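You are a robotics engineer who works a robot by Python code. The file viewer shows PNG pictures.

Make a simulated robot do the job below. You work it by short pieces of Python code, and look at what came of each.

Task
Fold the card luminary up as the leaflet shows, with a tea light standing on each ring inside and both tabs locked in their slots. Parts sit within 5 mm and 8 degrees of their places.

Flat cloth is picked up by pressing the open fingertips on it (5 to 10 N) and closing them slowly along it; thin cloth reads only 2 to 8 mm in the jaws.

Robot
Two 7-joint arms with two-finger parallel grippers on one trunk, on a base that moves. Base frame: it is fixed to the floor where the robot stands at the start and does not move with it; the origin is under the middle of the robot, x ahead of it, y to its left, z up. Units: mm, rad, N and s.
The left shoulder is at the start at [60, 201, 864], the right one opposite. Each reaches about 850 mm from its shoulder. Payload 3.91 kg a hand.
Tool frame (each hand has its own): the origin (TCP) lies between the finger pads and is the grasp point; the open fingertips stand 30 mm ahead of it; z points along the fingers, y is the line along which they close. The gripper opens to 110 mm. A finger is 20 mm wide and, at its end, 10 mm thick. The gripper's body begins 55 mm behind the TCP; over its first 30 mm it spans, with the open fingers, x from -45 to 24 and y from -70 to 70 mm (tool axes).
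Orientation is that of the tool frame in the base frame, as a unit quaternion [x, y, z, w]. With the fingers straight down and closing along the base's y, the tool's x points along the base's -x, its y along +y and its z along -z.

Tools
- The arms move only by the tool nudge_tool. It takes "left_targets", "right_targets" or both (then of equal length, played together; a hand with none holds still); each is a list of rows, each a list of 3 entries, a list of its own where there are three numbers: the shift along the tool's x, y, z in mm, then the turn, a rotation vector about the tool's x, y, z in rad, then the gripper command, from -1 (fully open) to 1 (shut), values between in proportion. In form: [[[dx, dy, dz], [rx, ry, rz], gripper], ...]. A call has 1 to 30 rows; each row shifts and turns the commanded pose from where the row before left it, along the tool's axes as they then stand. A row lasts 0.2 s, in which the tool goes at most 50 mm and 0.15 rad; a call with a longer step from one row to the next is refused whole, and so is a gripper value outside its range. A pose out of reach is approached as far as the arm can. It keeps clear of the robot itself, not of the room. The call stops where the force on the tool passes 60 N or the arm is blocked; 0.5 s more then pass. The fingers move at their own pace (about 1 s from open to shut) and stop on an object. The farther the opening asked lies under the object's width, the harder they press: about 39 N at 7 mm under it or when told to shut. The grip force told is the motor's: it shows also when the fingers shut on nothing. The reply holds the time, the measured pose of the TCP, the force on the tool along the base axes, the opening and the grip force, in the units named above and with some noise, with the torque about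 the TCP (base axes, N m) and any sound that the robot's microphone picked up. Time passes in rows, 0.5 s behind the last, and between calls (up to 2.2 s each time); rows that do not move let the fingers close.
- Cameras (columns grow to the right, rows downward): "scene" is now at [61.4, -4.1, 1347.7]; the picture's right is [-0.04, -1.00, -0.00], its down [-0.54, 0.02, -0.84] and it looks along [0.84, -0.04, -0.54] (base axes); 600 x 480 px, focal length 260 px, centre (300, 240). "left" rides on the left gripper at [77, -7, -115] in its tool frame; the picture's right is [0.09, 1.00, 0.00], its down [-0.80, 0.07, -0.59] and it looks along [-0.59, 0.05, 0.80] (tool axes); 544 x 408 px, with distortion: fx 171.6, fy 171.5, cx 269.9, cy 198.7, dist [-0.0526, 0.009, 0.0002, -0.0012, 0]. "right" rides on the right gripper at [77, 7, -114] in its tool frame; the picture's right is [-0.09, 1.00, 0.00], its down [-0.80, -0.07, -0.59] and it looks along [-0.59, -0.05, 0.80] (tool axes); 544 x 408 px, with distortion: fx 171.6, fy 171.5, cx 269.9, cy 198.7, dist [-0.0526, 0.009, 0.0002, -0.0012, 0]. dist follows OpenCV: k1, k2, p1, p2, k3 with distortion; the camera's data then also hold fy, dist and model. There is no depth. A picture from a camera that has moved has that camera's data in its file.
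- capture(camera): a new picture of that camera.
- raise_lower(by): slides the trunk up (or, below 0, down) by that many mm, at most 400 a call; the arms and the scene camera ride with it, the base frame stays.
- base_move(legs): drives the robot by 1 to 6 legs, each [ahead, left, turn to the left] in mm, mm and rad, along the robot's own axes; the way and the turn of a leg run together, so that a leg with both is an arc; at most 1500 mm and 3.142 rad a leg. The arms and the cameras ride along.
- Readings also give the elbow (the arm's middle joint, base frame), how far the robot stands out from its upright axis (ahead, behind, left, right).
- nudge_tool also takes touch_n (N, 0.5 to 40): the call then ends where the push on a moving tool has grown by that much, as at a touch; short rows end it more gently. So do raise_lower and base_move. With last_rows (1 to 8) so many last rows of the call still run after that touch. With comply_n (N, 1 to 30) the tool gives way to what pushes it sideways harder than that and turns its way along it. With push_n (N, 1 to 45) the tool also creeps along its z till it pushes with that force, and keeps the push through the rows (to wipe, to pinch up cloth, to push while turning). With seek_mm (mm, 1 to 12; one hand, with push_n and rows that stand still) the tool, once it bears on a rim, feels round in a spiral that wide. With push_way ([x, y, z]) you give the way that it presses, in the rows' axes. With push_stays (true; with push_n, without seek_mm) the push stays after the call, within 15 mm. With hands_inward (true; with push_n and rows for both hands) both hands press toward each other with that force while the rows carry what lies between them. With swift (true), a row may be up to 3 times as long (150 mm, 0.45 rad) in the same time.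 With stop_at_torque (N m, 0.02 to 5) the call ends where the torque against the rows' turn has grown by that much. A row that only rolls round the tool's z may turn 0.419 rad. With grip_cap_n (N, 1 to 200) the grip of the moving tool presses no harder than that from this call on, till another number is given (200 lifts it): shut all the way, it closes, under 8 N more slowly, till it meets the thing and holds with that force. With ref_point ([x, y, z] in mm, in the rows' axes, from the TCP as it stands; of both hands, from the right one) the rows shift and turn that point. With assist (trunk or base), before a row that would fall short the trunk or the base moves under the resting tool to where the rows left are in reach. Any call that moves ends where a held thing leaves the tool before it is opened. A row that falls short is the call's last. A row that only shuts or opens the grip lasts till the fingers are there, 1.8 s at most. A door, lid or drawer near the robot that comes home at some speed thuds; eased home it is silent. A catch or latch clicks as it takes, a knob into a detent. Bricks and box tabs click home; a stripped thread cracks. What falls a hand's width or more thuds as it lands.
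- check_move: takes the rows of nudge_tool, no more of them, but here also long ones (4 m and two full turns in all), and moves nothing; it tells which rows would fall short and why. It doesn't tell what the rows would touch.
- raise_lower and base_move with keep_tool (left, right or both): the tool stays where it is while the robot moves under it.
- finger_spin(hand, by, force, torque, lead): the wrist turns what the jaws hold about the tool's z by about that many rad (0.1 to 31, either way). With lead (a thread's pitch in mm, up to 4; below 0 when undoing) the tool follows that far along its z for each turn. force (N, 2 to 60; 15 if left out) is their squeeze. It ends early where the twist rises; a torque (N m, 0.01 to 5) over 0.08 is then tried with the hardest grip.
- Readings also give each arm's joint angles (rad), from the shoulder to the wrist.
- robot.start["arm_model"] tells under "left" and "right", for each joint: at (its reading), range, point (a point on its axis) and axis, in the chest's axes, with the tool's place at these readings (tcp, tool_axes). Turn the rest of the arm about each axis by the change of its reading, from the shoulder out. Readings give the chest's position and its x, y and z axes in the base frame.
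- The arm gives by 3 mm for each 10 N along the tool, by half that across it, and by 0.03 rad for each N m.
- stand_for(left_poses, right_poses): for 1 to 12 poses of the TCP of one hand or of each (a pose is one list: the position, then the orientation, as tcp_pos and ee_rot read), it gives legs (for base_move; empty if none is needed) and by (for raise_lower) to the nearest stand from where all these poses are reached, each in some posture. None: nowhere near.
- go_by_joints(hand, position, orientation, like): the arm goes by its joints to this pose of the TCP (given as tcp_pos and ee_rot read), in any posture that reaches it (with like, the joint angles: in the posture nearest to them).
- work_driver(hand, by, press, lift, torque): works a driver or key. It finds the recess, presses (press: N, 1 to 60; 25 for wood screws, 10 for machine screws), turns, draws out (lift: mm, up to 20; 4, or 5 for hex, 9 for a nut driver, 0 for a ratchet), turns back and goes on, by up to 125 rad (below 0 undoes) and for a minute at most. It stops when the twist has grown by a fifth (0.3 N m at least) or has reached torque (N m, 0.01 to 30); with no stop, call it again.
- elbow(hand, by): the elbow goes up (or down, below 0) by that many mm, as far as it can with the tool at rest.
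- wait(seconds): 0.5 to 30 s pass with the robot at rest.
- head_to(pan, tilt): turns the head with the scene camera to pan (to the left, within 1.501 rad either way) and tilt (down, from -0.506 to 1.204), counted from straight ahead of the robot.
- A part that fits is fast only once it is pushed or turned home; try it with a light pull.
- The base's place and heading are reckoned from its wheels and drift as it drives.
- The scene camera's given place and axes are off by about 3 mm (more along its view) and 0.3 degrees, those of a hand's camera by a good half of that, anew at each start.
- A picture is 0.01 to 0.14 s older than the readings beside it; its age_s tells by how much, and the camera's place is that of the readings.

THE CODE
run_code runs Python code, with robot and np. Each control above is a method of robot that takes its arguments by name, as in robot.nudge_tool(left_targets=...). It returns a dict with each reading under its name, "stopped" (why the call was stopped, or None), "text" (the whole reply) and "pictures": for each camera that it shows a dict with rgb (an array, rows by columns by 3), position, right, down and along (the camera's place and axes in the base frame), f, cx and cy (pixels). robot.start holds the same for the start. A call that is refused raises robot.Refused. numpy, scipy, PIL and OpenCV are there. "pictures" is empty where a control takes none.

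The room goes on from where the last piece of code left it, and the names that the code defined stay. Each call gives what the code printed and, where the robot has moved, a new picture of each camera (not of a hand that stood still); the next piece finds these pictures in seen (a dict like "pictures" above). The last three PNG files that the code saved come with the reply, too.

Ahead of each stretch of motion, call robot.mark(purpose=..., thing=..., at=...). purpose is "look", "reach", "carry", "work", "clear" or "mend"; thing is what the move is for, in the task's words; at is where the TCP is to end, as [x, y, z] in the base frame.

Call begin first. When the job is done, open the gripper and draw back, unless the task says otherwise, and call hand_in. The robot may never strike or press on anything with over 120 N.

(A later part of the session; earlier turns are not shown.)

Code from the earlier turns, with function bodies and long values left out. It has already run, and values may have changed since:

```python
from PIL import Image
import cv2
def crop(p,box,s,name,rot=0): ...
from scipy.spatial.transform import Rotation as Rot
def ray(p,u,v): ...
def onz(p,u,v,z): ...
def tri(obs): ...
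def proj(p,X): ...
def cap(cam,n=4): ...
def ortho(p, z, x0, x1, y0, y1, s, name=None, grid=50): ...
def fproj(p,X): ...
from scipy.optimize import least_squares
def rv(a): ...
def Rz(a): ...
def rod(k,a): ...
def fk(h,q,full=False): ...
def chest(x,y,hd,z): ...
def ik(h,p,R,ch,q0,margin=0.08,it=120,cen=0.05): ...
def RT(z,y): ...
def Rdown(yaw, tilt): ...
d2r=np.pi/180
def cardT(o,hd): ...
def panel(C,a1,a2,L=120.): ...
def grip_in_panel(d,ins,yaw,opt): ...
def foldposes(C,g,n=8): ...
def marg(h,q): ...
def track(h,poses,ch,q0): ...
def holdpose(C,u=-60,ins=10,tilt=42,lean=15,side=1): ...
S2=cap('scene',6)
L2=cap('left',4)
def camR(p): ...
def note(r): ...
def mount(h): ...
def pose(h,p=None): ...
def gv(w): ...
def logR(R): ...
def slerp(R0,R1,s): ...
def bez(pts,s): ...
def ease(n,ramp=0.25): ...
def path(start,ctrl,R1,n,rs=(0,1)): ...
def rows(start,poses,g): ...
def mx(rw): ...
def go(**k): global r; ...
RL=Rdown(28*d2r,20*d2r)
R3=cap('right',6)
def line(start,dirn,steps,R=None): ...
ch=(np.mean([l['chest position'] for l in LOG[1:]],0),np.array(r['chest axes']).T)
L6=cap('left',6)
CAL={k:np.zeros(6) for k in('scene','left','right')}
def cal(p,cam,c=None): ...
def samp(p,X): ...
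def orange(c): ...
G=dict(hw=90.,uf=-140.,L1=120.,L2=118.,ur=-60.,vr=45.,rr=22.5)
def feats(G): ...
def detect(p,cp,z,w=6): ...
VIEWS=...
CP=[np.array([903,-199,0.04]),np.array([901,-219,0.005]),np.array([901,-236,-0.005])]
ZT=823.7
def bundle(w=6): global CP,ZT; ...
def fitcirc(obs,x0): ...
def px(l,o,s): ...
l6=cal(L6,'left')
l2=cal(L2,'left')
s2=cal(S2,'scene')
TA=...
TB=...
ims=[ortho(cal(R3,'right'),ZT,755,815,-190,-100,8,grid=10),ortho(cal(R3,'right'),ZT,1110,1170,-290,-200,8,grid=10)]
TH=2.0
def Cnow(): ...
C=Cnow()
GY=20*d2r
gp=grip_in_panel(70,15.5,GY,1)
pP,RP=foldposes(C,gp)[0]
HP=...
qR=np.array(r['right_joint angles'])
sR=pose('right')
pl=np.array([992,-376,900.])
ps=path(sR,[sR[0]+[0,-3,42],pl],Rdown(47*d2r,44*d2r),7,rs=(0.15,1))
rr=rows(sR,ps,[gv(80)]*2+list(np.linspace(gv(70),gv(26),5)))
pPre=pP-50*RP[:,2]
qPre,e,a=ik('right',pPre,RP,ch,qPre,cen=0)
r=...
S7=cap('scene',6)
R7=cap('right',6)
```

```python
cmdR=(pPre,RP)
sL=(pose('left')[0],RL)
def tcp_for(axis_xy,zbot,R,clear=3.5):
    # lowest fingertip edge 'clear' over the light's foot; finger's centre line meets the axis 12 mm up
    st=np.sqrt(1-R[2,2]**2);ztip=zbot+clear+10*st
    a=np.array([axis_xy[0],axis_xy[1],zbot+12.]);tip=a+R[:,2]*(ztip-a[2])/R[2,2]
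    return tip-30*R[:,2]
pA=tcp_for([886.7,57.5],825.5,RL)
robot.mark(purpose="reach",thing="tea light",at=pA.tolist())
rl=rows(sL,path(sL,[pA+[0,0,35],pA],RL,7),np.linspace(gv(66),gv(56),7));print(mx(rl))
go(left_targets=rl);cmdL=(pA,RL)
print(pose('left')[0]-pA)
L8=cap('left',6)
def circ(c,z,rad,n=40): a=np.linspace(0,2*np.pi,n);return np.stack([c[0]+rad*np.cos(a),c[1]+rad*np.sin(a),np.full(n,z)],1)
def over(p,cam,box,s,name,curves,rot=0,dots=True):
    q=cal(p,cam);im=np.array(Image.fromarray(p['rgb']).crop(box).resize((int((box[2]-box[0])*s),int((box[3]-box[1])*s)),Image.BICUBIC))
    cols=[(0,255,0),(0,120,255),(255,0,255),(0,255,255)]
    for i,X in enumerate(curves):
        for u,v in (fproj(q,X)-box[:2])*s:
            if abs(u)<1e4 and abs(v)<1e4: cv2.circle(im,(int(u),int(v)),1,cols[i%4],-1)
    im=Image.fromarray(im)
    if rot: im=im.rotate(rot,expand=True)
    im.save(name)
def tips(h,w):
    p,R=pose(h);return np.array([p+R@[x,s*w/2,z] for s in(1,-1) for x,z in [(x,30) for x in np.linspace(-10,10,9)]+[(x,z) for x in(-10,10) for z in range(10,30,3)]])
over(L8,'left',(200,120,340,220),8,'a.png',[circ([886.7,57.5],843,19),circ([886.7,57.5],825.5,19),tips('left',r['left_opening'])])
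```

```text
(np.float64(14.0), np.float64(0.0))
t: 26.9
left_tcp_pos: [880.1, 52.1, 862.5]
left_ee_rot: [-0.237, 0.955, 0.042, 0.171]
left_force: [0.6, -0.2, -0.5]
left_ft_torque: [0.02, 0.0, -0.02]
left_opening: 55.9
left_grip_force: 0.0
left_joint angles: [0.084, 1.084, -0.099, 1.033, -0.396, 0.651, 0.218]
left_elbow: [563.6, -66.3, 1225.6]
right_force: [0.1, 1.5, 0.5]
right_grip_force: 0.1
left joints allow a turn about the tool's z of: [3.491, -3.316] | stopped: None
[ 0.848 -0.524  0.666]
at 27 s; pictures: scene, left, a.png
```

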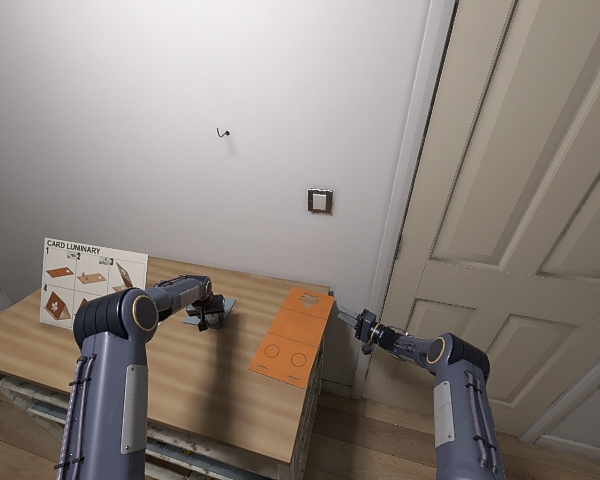

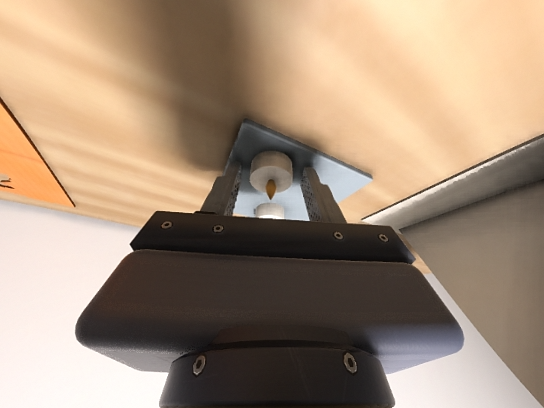

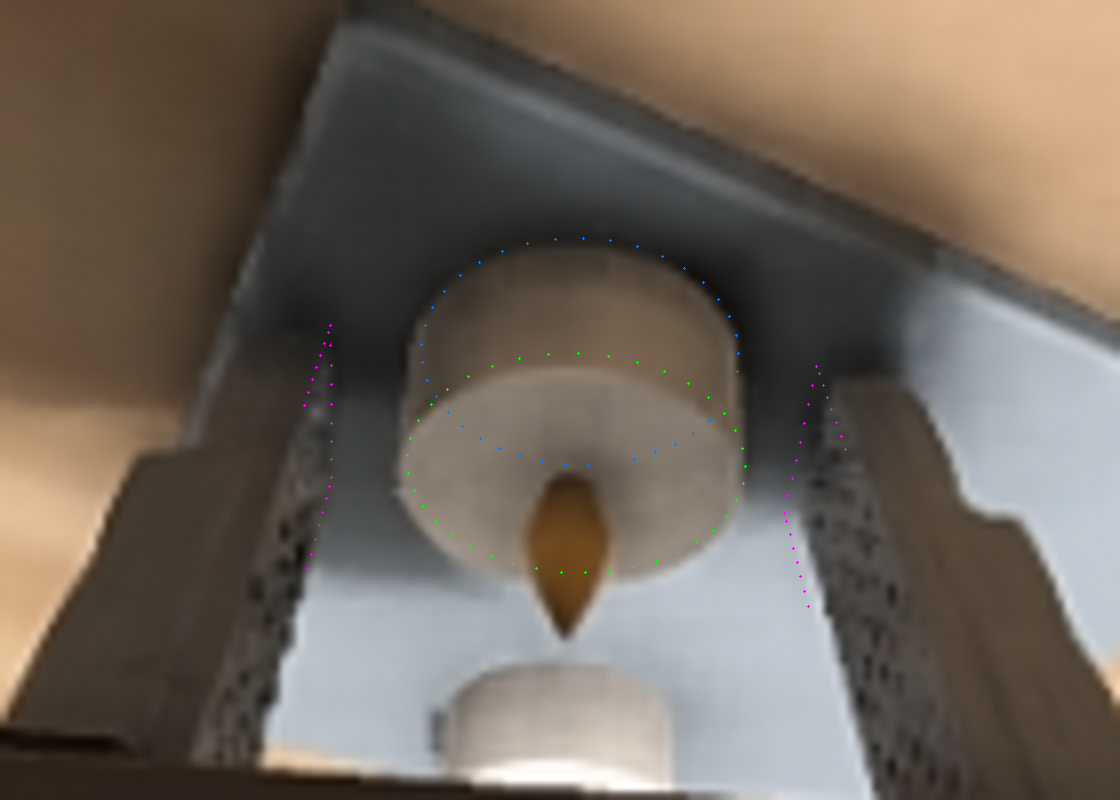

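```python
Z3=[0,0,0]
go(left_targets=[[Z3,Z3,1]],grip_cap_n=14)
assert 33<r['left_opening']<42
pg,Rg=pose('left');inA=Rg.T@(np.array([887.8,57.5,825.3])-pg);inA[1]=0;print(inA)
C=Cnow();ringR=C[0]+C[1]@[-60,-45,1];ringL=C[0]+C[1]@[-60,45,1]
RA=Rdown(0,20*d2r);pR=ringR-RA@inA
robot.mark(purpose="carry",thing="tea light",at=pR.tolist())
pe=pR+[0,0,10]
rl=rows(cmdL,path(cmdL,[cmdL[0]+[0,0,75],pR+[0,0,80],pe],RA,17,rs=(0.1,0.9)),1);print(mx(rl))
go(left_targets=rl);cmdL=(pe,RA)
print(pose('left')[0]-pe,logR(RA.T@pose('left')[1]))
L9=cap('left',6);p,R=pose('left');f=p+R@inA
over(L9,'left',(200,100,340,210),8,'a.png',[circ(f,f[2]+18,19),circ(f,f[2],19),circ(ringR,ZT,22.1)])
```

```text
t: 28.9
left_tcp_pos: [880.1, 52.4, 862.6]
left_ee_rot: [-0.238, 0.956, 0.041, 0.166]
left_force: [-0.7, -0.3, -0.2]
left_mean force: [-0.07, 0.17, 0.0]
left_ft_torque: [0.01, 0.02, -0.01]
left_opening: 36.4
left_grip_force: 11.7
left_joint angles: [0.084, 1.087, -0.098, 1.025, -0.394, 0.665, 0.215]
left_elbow: [563.7, -68.5, 1224.1]
right_force: [-0.3, -1.1, -0.1]
right_grip_force: 0.0
left joints allow a turn about the tool's z of: [3.491, -3.316] | stopped: None
[ 5.086  0.    36.886]
(np.float64(36.2), np.float64(0.044))
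t: 33.2
left_tcp_pos: [831.0, -281.7, 870.5]
left_ee_rot: [0.003, 0.985, 0.001, 0.174]
left_force: [-0.3, 1.2, 0.1]
left_ft_torque: [-0.04, -0.01, -0.01]
left_opening: 36.3
left_grip_force: 11.5
left_joint angles: [-0.541, 0.995, -0.185, 1.635, -0.536, 0.356, 0.517]
left_elbow: [571.1, -226.5, 1302.9]
right_force: [0.1, -0.5, 0.0]
right_grip_force: 0.1
left joints allow a turn about the tool's z of: [4.014, -3.84] | stopped: None
[-1.392 -1.435 -0.149] [ 0.002 -0.003  0.007]
at 33 s; pictures: scene, left, a.png
```

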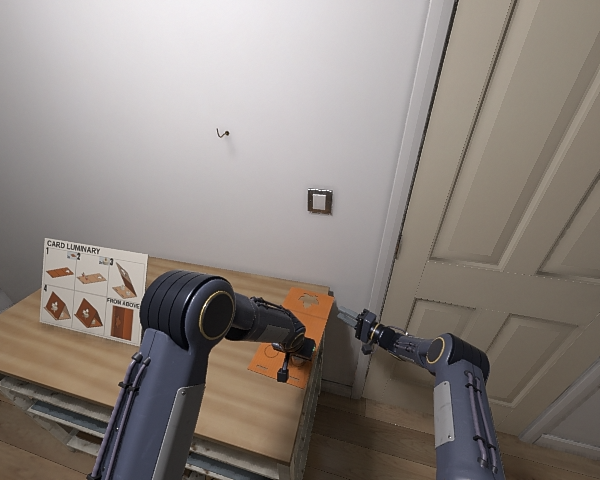

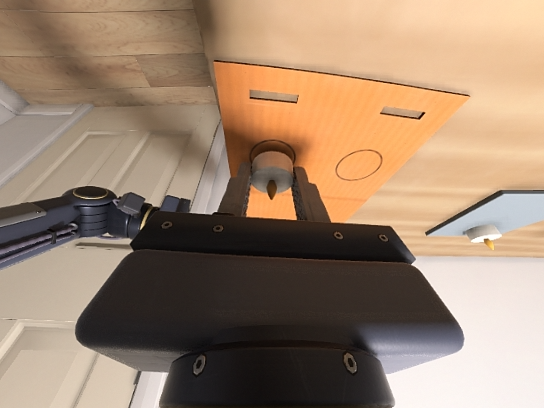

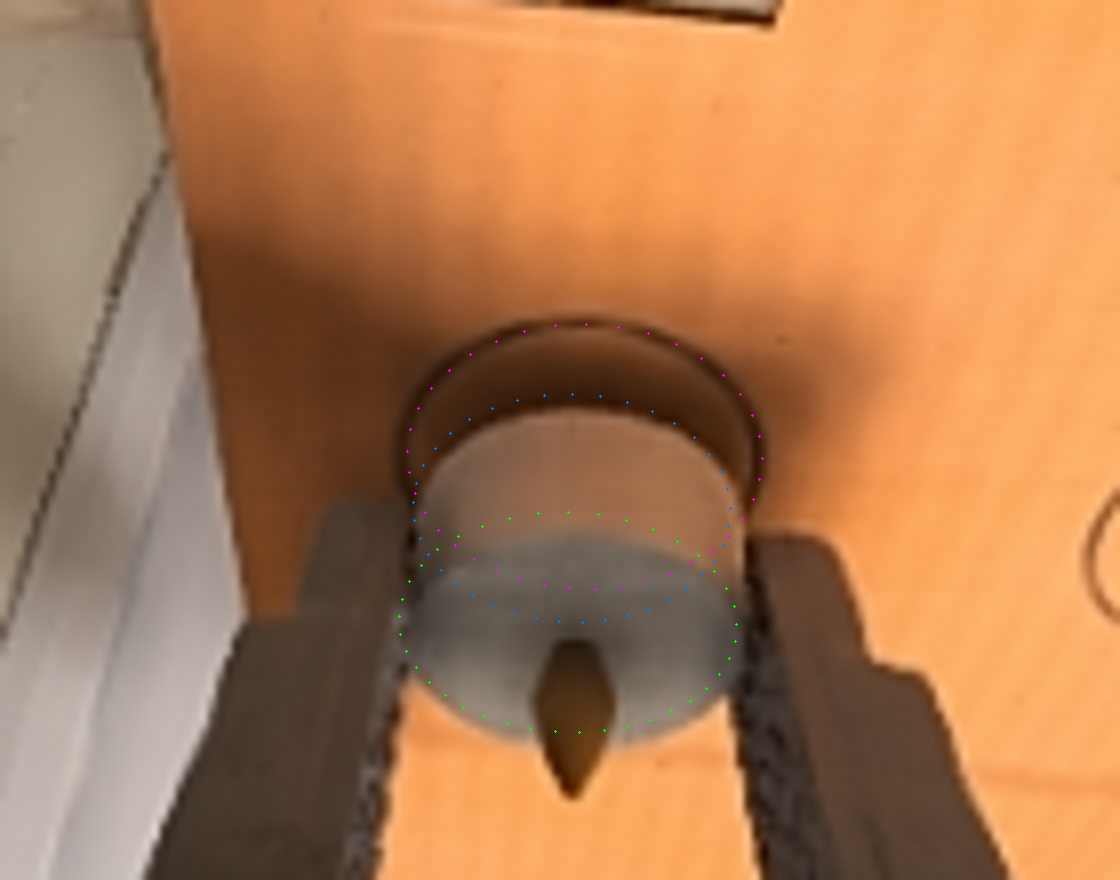

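```python
go(left_targets=rows(cmdL,line(cmdL,[-0.04,0.03,-1],[3,3,1.5]+[0.9]*8),1),touch_n=2.0)
L10=cap('left',6);p,R=pose('left');f=p+R@inA;print(f,ringR)
over(L10,'left',(200,100,340,210),8,'a.png',[circ(ringR,ZT,19),circ(ringR,ZT,22.1)])
```

```text
t: 36.2
left_tcp_pos: [830.8, -281.0, 856.7]
left_ee_rot: [0.003, 0.985, 0.001, 0.173]
left_force: [-0.6, 0.0, 0.0]
left_ft_torque: [-0.02, -0.01, 0.04]
left_opening: 36.3
left_grip_force: 11.4
left_joint angles: [-0.539, 1.028, -0.199, 1.634, -0.539, 0.323, 0.525]
left_elbow: [574.5, -230.4, 1297.9]
right_force: [0.5, 0.8, 0.1]
right_grip_force: 0.1
left joints allow a turn about the tool's z of: [4.014, -3.84]
stopped in row 11 (left hand): the force on the tool changed by as much as was asked; the commanded pose now lies on the row's line, as far along as the tool got | stopped: stopped in row 11 (left hand): the force on the tool changed by as much as was asked; the commanded pose now lies on the row's line, as far along as the tool got
[ 839.586 -280.923  819.664] [ 839.994 -281.021  823.451]
at 36 s; pictures: scene, left, a.png
```

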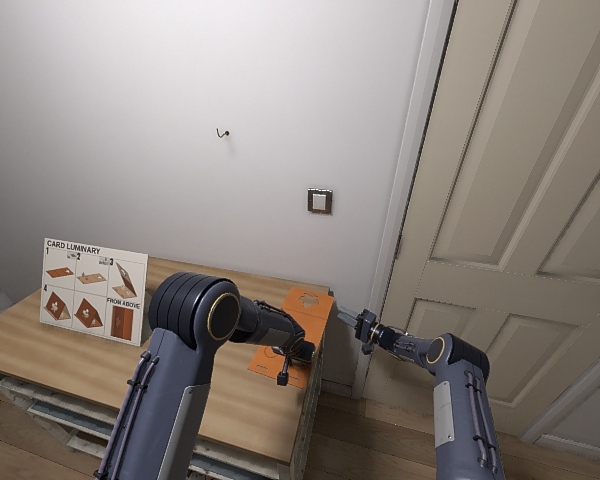

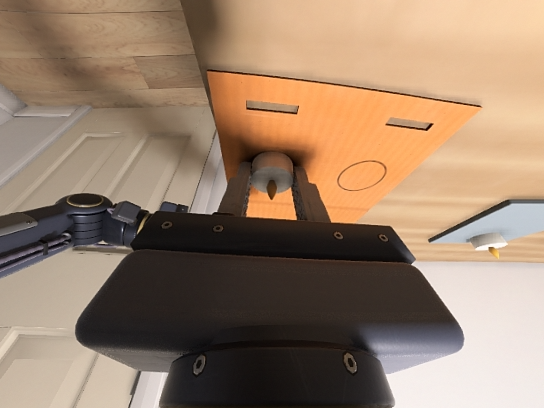

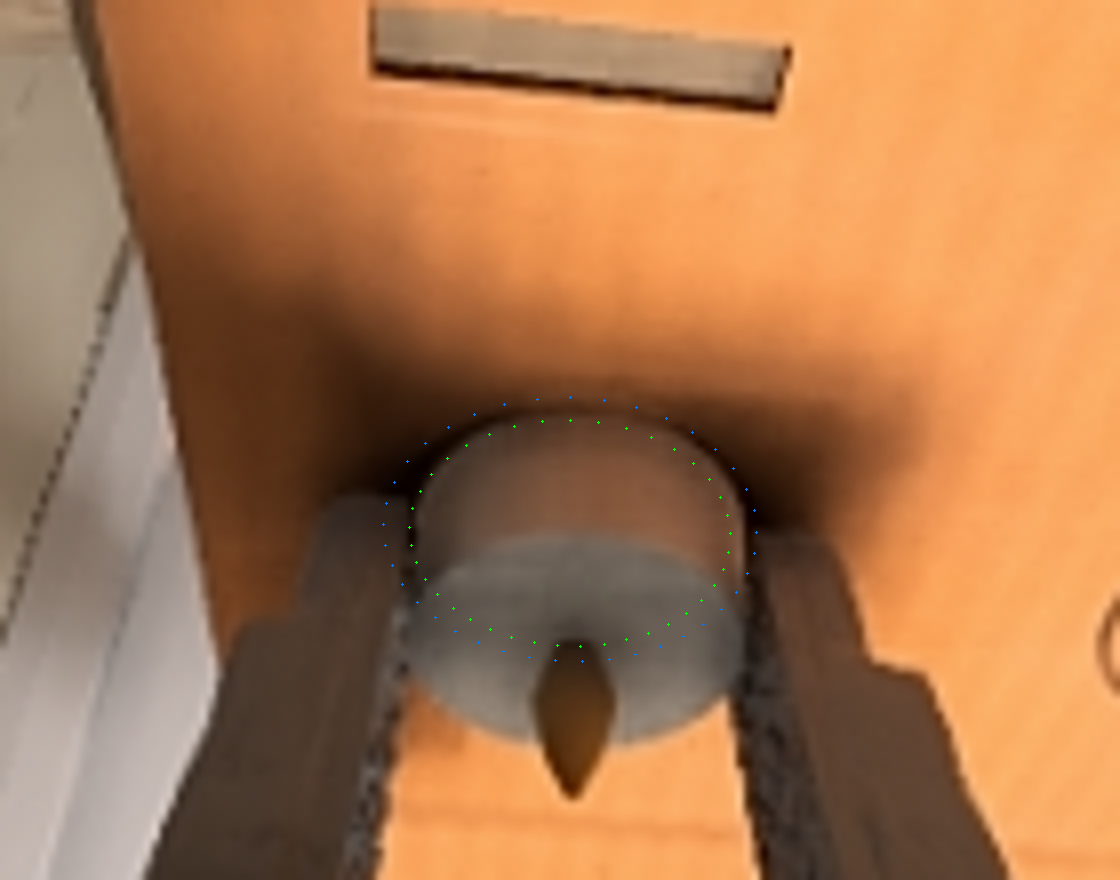

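```python
VIEWS+= [(S7,'scene',2),(L9,'left',2),(L10,'left',2),(L8,'left',2)]
bundle(3);print(bundle(3));print(CAL,ZT,{k:round(v,1) for k,v in G.items()},CP)
l10=cal(L10,'left');l8=cal(L8,'left');l6=cal(L6,'left');l9=cal(L9,'left')
C=Cnow();ringR=C[0]+C[1]@[-60,-45,1];ringL=C[0]+C[1]@[-60,45,1]
print('near foot',onz(l10,200+580/8,100+410/8,ZT),ringR)
print('flameA',tri([(l6,230+476/12,100+594/12),(l8,200+567/8,120+641/8)]))
print('mat corner',tri([(l6,251.2,90.0),(l8,200+343/8,120+17/8),(l10,432.5,241.5)]))
crop(L10,(410,190,544,280),9,'a.png')
ortho(l10,ZT,750,880,-340,-130,6,'b.png',10);
```

```text
([(172, 0.11), (171, 0.09), (144, 0.12), (47, 0.09), (127, 0.15), (112, 0.14), (141, 0.09), (39, 0.05), (110, 0.08), (143, 0.1), (35, 0.02), (110, 0.11), (172, 0.11), (88, 0.09), (82, 0.07), (17, 0.0)], array([[ 0.147, -0.071, -0.002],
       [ 0.161, -0.036,  0.128],
       [ 0.079,  0.211,  0.036],
       [-0.103, -0.007, -0.172],
       [-0.293,  0.489, -0.642],
       [ 0.01 , -0.586,  0.503],
       [ 0.202, -0.104,  0.04 ],
       [-0.13 ,  0.019, -0.082],
       [-0.072,  0.085,  0.673],
       [-0.125,  0.228,  0.032],
       [-0.201,  0.261, -0.302],
       [ 0.373, -0.283, -0.599],
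       [-0.202, -0.02 , -0.027],
       [-0.626, -0.499, -0.241],
       [ 0.676,  0.4  ,  0.247],
       [ 0.107, -0.088,  0.346]]))
{'scene': array([ 0.893,  1.89 , -0.242, -0.001, -0.004, -0.005]), 'left': array([-1.547,  0.676,  0.719,  0.002, -0.   , -0.002]), 'right': array([-0.203, -0.259,  1.182,  0.   , -0.002, -0.001])} 823.5388795880679 {'hw': np.float64(90.0), 'uf': np.float64(-137.7), 'L1': np.float64(119.8), 'L2': np.float64(118.2), 'ur': np.float64(-59.7), 'vr': np.float64(45.0), 'rr': np.float64(22.1)} [array([ 905.051, -201.316,    0.049]), array([ 901.303, -220.096,    0.009]), array([ 900.363, -236.662,   -0.008])]
near foot [ 819.037 -281.819  823.539] [ 840.    -281.174  823.539]
flameA (array([883.974,  55.588, 867.293]), [0.2, 0.2])
mat corner (array([886.784,  -1.77 , 829.616]), [32.8, 29.3, 62.0])
at 36 s; pictures: a.png, b.png
```

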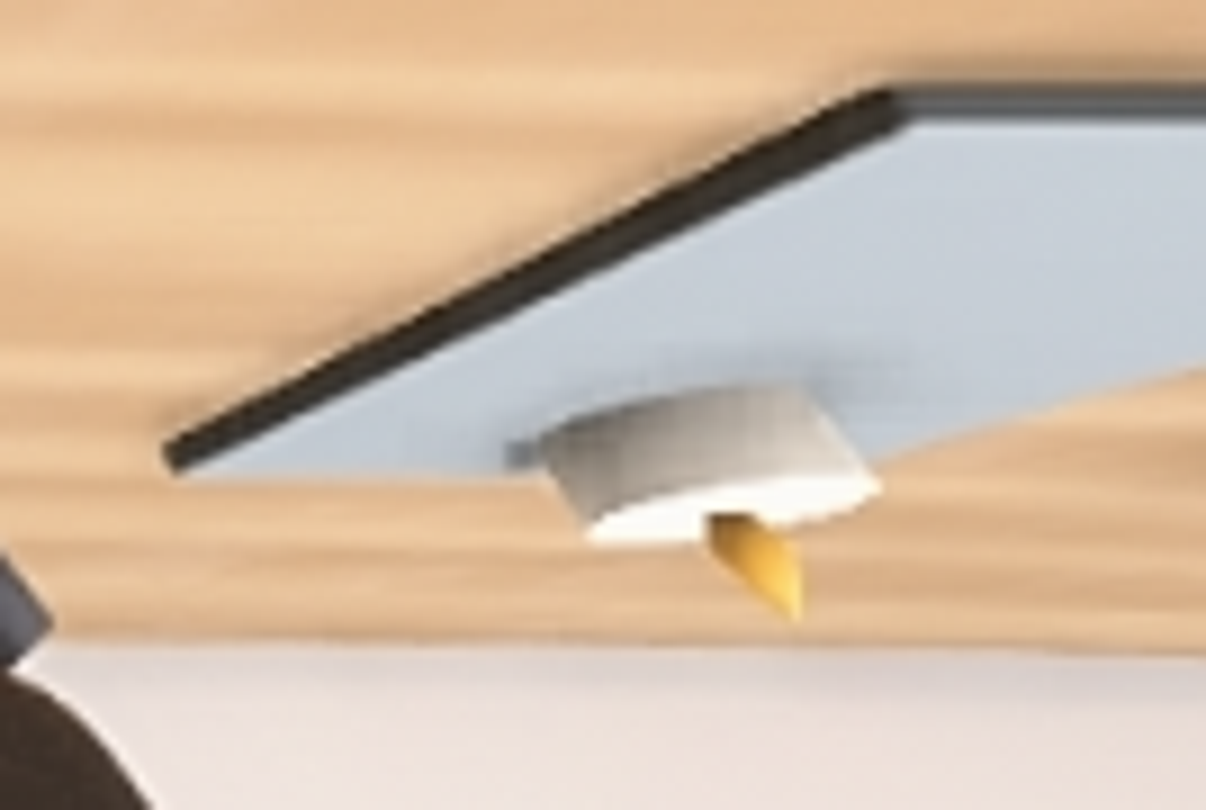

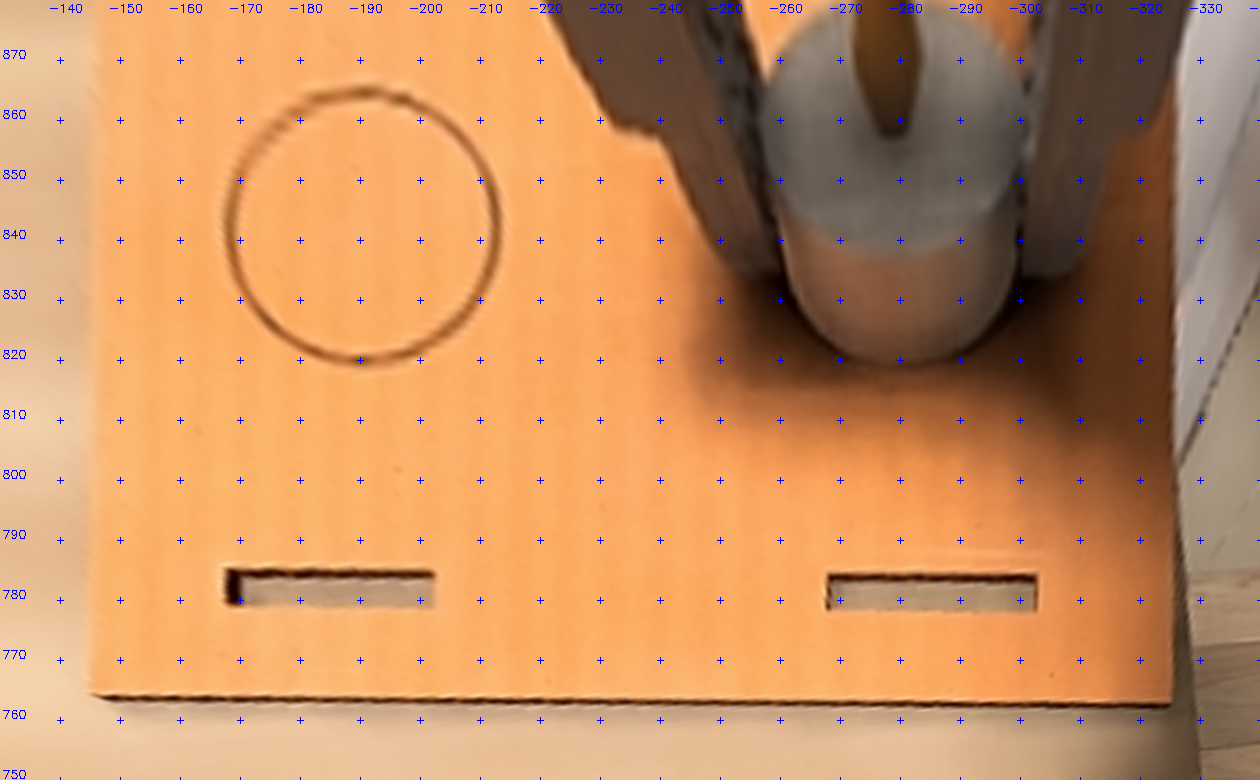

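```python
fB,e=tri([(l6,230+463/12,100+1114/12),(l10,410+800/9,190+622/9)]);print(fB,e)
mc,e=tri([(l8,200+346/8,120+20/8),(l10,410+912/9,190+120/9)]);print(mc,e)
assert np.linalg.norm(fB[:2]-[956,100])<5
sL=(pose('left')[0],RA);pl=sL[0]+[2.3,0,0.2]
go(left_targets=rows(sL,[(sL[0]+[1.1,0,0.7],RA),(pl,RA)],1))
robot.mark(purpose="clear",thing="tea light",at=(pl+[0,0,50]).tolist())
ps=[(pl,RA)]+line((pl,RA),[0,0,1],[4,10,16,20])
RB=Rdown(28*d2r,32*d2r);pB=tcp_for(fB[:2],828.5,RB,2.5);pe=pB-18*RB[:,2]+[0,0,10]
robot.mark(purpose="reach",thing="second tea light",at=pB.tolist())
ps+=[(bez([ps[-1][0],ps[-1][0]+[0,10,50],pe+[-25,-25,70],pe],s),slerp(RA,RB,min(1,s*1.15))) for s in np.sin(np.linspace(0,np.pi/2,19)[1:])]
rl=rows((pl,RA),ps,gv(56));print(mx(rl))
go(left_targets=rl);cmdL=(pe,RB)
print(pose('left')[0]-pe,logR(RB.T@pose('left')[1]))
L11=cap('left',6);S11=cap('scene',6)
over(L11,'left',(200,100,340,210),8,'a.png',[circ(fB,846.5,19.5),circ(fB,828.5,19.5),tips('left',r['left_opening'])])
over(S11,'scene',(240,320,340,400),10,'b.png',[circ(ringR,ZT+18,19.5),circ(ringR,ZT,22.1),circ(ringL,ZT,22.1)])
```

```text
[957.804 100.7   865.244] [0.5, 0.5]
[860.179  13.92  826.855] [0.0, 0.0]
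t: 36.9
left_tcp_pos: [833.5, -281.8, 856.7]
left_ee_rot: [0.003, 0.985, 0.001, 0.173]
left_force: [0.6, -0.3, -0.1]
left_ft_torque: [-0.01, 0.02, -0.01]
left_opening: 36.3
left_grip_force: 11.4
left_joint angles: [-0.539, 1.031, -0.194, 1.623, -0.538, 0.33, 0.524]
left_elbow: [577.8, -231.6, 1296.6]
right_force: [-0.1, 0.9, 0.4]
right_grip_force: 0.1
left joints allow a turn about the tool's z of: [4.014, -3.84] | stopped: None
(np.float64(41.9), np.float64(0.053))
t: 42.8
left_tcp_pos: [938.3, 89.8, 888.3]
left_ee_rot: [-0.232, 0.933, 0.065, 0.268]
left_force: [-0.3, -0.2, -0.4]
left_ft_torque: [0.01, -0.01, 0.01]
left_opening: 56.3
left_grip_force: 0.1
left_joint angles: [0.091, 1.162, -0.108, 0.827, -0.379, 0.564, 0.176]
left_elbow: [575.9, -66.3, 1198.2]
right_force: [-0.1, 0.3, 0.0]
right_grip_force: 0.1
left joints allow a turn about the tool's z of: [3.491, -3.316] | stopped: None
[ 1.794 -0.017  0.718] [ 0.004 -0.002  0.002]
at 43 s; pictures: scene, left, a.png, b.png
```

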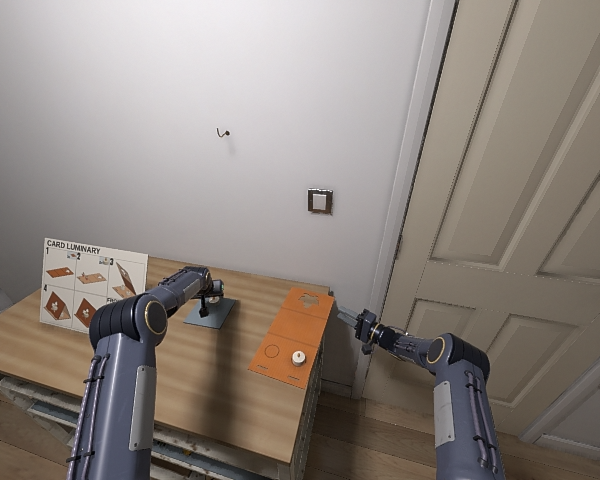

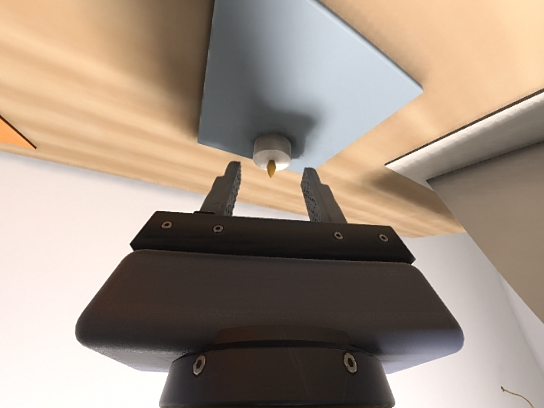

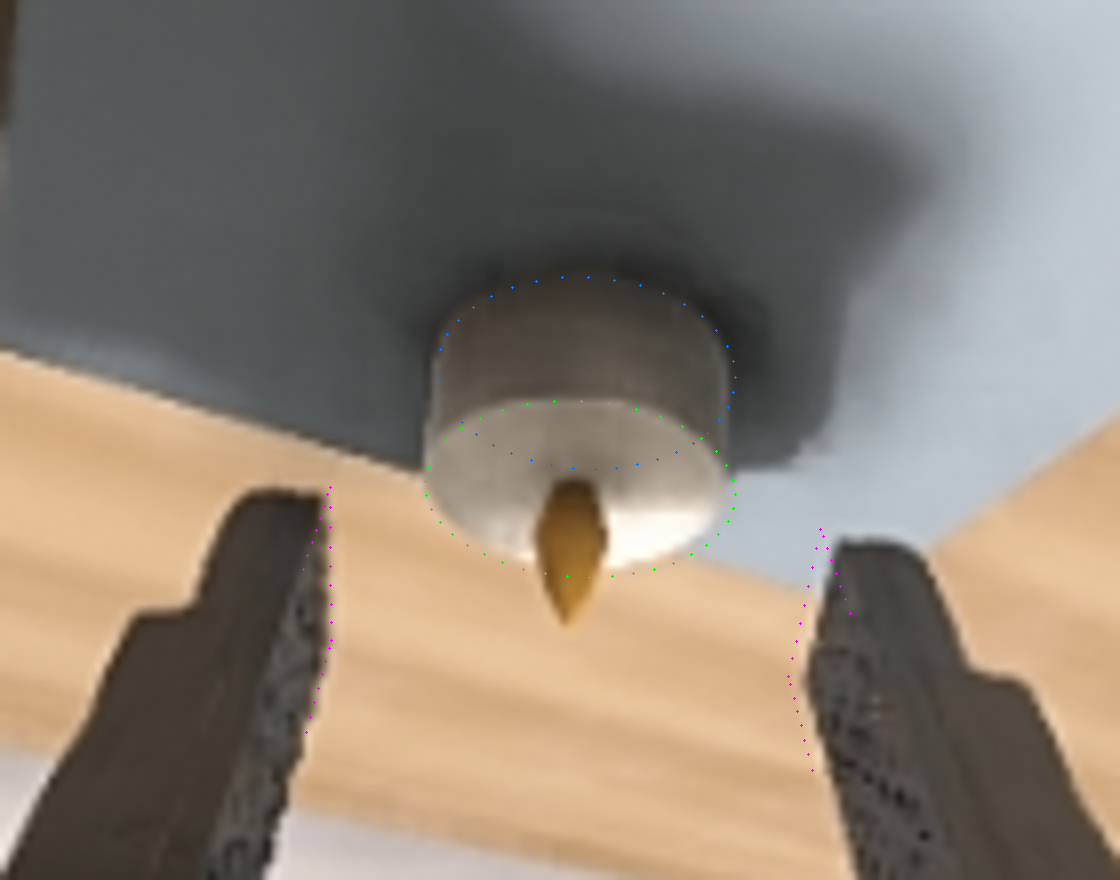

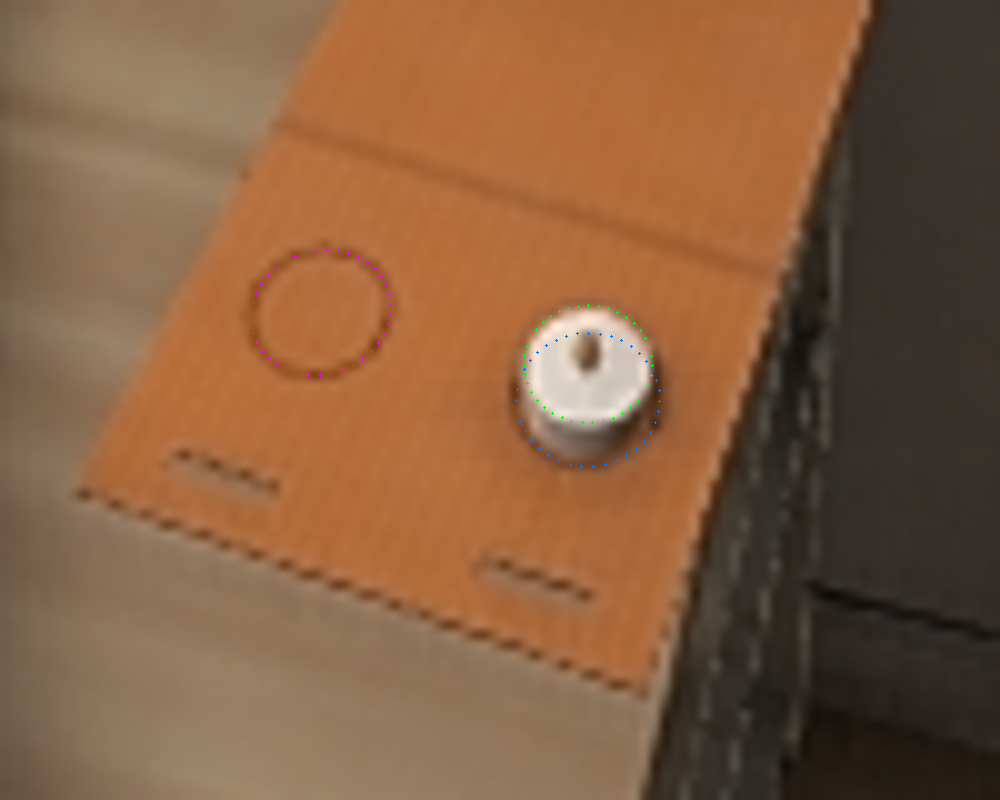

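```python
pB=tcp_for(fB[:2]-[1.0,0],828.3,RB,2.2)
rl=rows(cmdL,path(cmdL,[pB],RB,4),gv(56))
go(left_targets=rl);cmdL=(pB,RB)
go(left_targets=[[Z3,Z3,1]])
assert 33<r['left_opening']<42
pg,Rg=pose('left');inB=Rg.T@(np.array([fB[0],fB[1],828.0])-pg);print(inB);inB[1]=0
RA=Rdown(-3*d2r,32*d2r);pR=ringL-RA@inB+[1.3,0.3,0]
robot.mark(purpose="carry",thing="second tea light",at=pR.tolist())
pe=pR+[0,0,8]
rl=rows(cmdL,path(cmdL,[cmdL[0]+[0,0,60],pR+[0,5,65],pe],RA,16,rs=(0.1,0.9)),1);print(mx(rl))
go(left_targets=rl);cmdL=(pe,RA)
print(pose('left')[0]-pe,logR(RA.T@pose('left')[1]))
L12=cap('left',6);p,R=pose('left');f=p+R@inB;print(f,ringL)
over(L12,'left',(180,100,340,210),8,'a.png',[circ(f,f[2]+18,19.5),circ(f,f[2],19.5),circ(ringL,ZT,22.1),circ(ringR,ZT,19.5)])
```

```text
t: 43.9
left_tcp_pos: [944.4, 92.5, 861.2]
left_ee_rot: [-0.232, 0.933, 0.065, 0.268]
left_force: [0.6, 0.5, -0.4]
left_ft_torque: [0.01, -0.03, -0.02]
left_opening: 56.3
left_grip_force: 0.2
left_joint angles: [0.113, 1.241, -0.101, 0.749, -0.374, 0.562, 0.161]
left_elbow: [586.2, -64.5, 1174.4]
right_force: [0.1, 0.1, 0.5]
right_grip_force: 0.2
left joints allow a turn about the tool's z of: [3.316, -3.316] | stopped: None
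t: 46.0
left_tcp_pos: [945.2, 94.3, 862.7]
left_ee_rot: [-0.232, 0.933, 0.065, 0.268]
left_force: [-0.2, 0.5, 0.3]
left_mean force: [0.06, 0.06, 0.1]
left_ft_torque: [0.0, 0.0, 0.01]
left_opening: 36.7
left_grip_force: 11.9
left_joint angles: [0.112, 1.241, -0.101, 0.745, -0.374, 0.564, 0.161]
left_elbow: [586.2, -64.5, 1174.4]
right_force: [-0.5, -0.7, 0.1]
right_grip_force: 0.1
left joints allow a turn about the tool's z of: [3.316, -3.316] | stopped: None
[ 6.66  -0.089 35.908]
(np.float64(34.6), np.float64(0.051))
t: 50.2
left_tcp_pos: [826.2, -191.2, 866.4]
left_ee_rot: [0.026, 0.961, -0.006, 0.275]
left_force: [-0.2, -0.3, -0.3]
left_ft_torque: [0.01, -0.01, 0.0]
left_opening: 36.2
left_grip_force: 12.0
left_joint angles: [-0.384, 0.923, -0.286, 1.787, -0.478, -0.026, 0.236]
left_elbow: [557.2, -179.3, 1311.3]
right_force: [-0.2, 0.9, 0.2]
right_grip_force: 0.0
left joints allow a turn about the tool's z of: [4.887, -4.887] | stopped: None
[-0.423 -0.507  0.336] [ 0.001 -0.     0.002]
[ 841.605 -191.418  831.875] [ 840.73  -191.177  823.539]
at 50 s; pictures: scene, left, a.png
```

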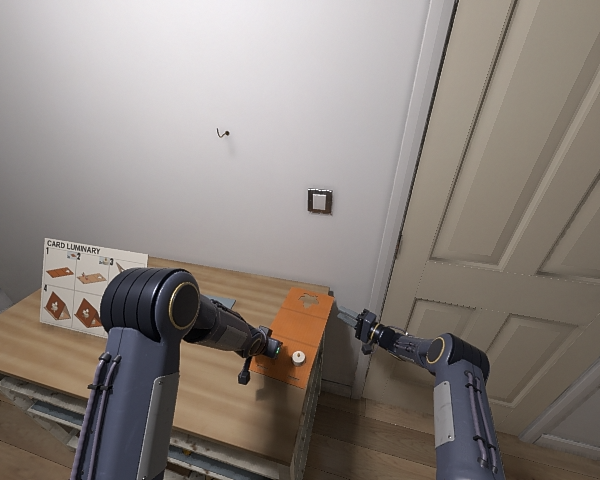

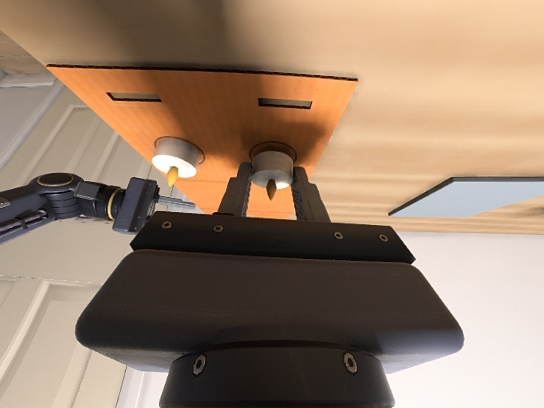

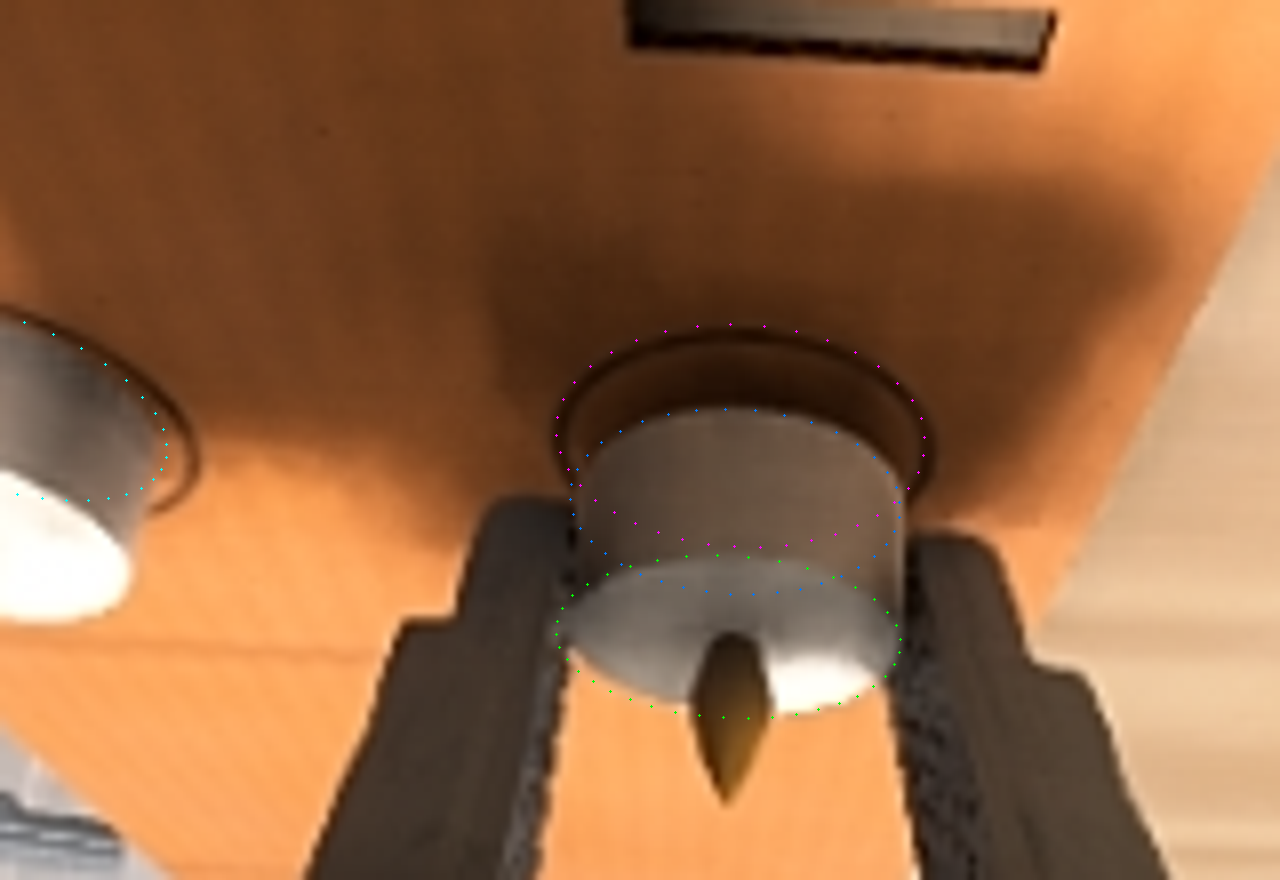

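```python
go(left_targets=rows(cmdL,line(cmdL,[0.06,0.0,-1],[3,2.5,1.2]+[0.9]*8),1),touch_n=2.0)
L13=cap('left',6);p,R=pose('left');f=p+R@inB;print(f,ringL)
ortho(cal(L13,'left'),ZT,750,880,-340,-130,6,'b.png',10)
RH=Rdown(-89*d2r,48*d2r);cH=C[0]+C[1]@[-60,90-9.5,1];pH=cH-RH@[10,0,30]
qH,e,a=ik('left',pH,RH,ch,[0.2,1.25,-0.08,0.83,0.46,1.31,1.02]);print(pH,qH,e,a)
pl=p.copy()
def toHold():
    ps=[(pl,RA)]+line((pl,RA),[-0.1,0,1],[4,10,16,18])
    pe=pH+[0,5,12]
    ps+=[(bez([ps[-1][0],ps[-1][0]+[0,5,30],pe+[0,15,55],pe],s),slerp(RA,RH,min(1,s*1.05))) for s in ease(16,0.15)]
    return ps,rows((pl,RA),ps,[gv(55)]*9+list(np.linspace(gv(55),gv(20),8))+[gv(20)]*4)
ps,rl=toHold();print(mx(rl))
print(robot.check_move(left_targets=rl)['text'])
qs,w=track('left',ps,ch,r['left_joint angles']);print(qs[::2].round(2),w)
```

```text
t: 52.4
left_tcp_pos: [828.5, -189.9, 857.6]
left_ee_rot: [0.026, 0.961, -0.006, 0.275]
left_force: [-0.3, 0.2, -0.8]
left_ft_torque: [0.0, -0.04, -0.04]
left_opening: 36.2
left_grip_force: 12.0
left_joint angles: [-0.38, 0.948, -0.29, 1.778, -0.475, -0.044, 0.236]
left_elbow: [560.1, -180.8, 1301.4]
right_force: [-0.7, 0.5, 0.0]
right_grip_force: 0.1
left joints allow a turn about the tool's z of: [4.887, -4.887]
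stopped in row 8 (left hand): the force on the tool changed by as much as was asked; the commanded pose now lies on the row's line, as far along as the tool got | stopped: stopped in row 8 (left hand): the force on the tool changed by as much as was asked; the commanded pose now lies on the row's line, as far along as the tool got
[ 843.097 -191.162  822.865] [ 840.73  -191.177  823.539]
[ 840.745 -140.077  851.044] [-0.624  1.488 -1.379  1.373  1.608  1.793  2.922] 95.22762747637921 0.7811356899969867
(np.float64(18.1), np.float64(0.112))
every row is in reach
[[-0.38  0.96 -0.29  1.77 -0.47 -0.04  0.24]
 [-0.38  0.92 -0.28  1.78 -0.48 -0.01  0.23]
 [-0.39  0.82 -0.25  1.8  -0.48  0.07  0.23]
 [-0.2   0.79 -0.05  1.79 -0.56  0.11  0.09]
 [ 0.18  0.81  0.36  1.74 -0.63  0.25 -0.22]
 [ 0.45  0.92  0.67  1.64 -0.63  0.45 -0.57]
 [ 0.57  1.06  0.85  1.5  -0.6   0.68 -0.9 ]
 [ 0.6   1.18  0.93  1.33 -0.56  0.91 -1.19]
 [ 0.57  1.28  0.95  1.14 -0.52  1.14 -1.46]
 [ 0.49  1.37  0.92  0.92 -0.48  1.35 -1.71]
 [ 0.46  1.39  0.86  0.87 -0.44  1.38 -1.79]] 0.0009939232281754957
at 52 s; pictures: scene, left, b.png
```

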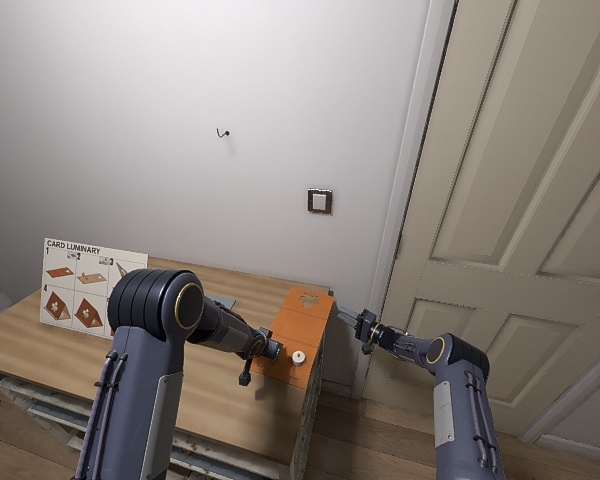

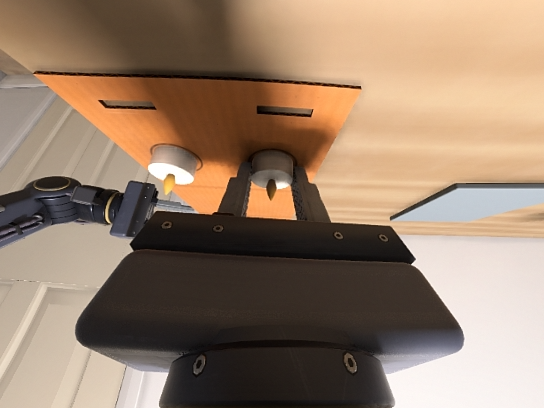

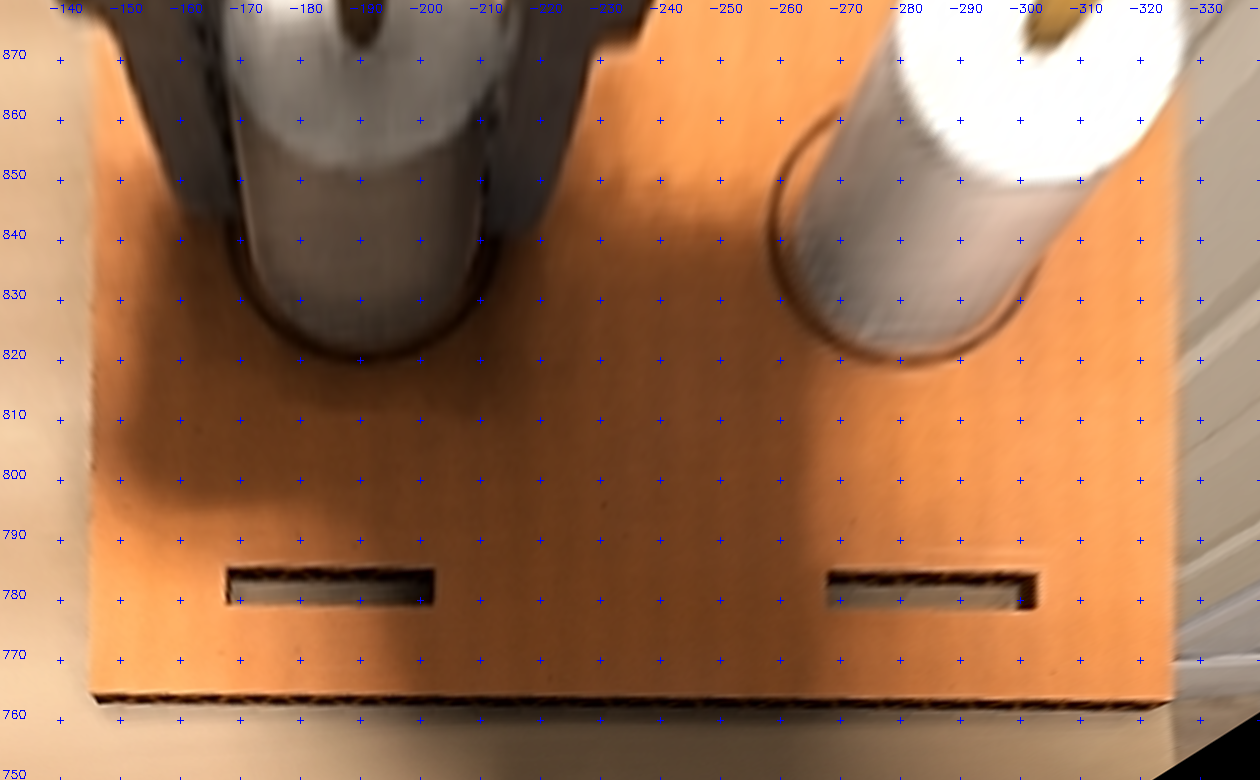

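```python
robot.mark(purpose="reach",thing="card luminary's base",at=pH.tolist())
go(left_targets=rl);cmdL=ps[-1]
p,R=pose('left');print(p-cmdL[0],logR(RH.T@R))
L14=cap('left',6);S14=cap('scene',6);R14=cap('right',6)
over(L14,'left',(130,100,410,220),5,'a.png',[circ(ringL,ZT+18,19.3),circ(ringL,ZT,22.1),tips('left',r['left_opening'])],180)
over(S14,'scene',(190,290,370,400),7,'b.png',[circ(ringR,ZT+18,19.5),circ(ringL,ZT+18,19.5),tips('left',r['left_opening'])])
```

```text
t: 57.2
left_tcp_pos: [839.6, -134.3, 863.1]
left_ee_rot: [0.642, 0.648, -0.288, 0.29]
left_force: [-0.5, 0.0, 0.0]
left_ft_torque: [0.0, 0.01, 0.0]
left_opening: 22.8
left_grip_force: 0.1
left_joint angles: [0.49, 1.429, 0.983, 0.876, -0.557, 1.415, -1.749]
left_elbow: [529.5, 14.3, 1075.8]
right_force: [-0.5, -0.3, -0.4]
right_grip_force: 0.1
left joints allow a turn about the tool's z of: [1.396, -5.236] | stopped: None
[0.312 0.43  0.021] [ 0.006 -0.004  0.006]
at 57 s; pictures: scene, left, a.png, b.png
```

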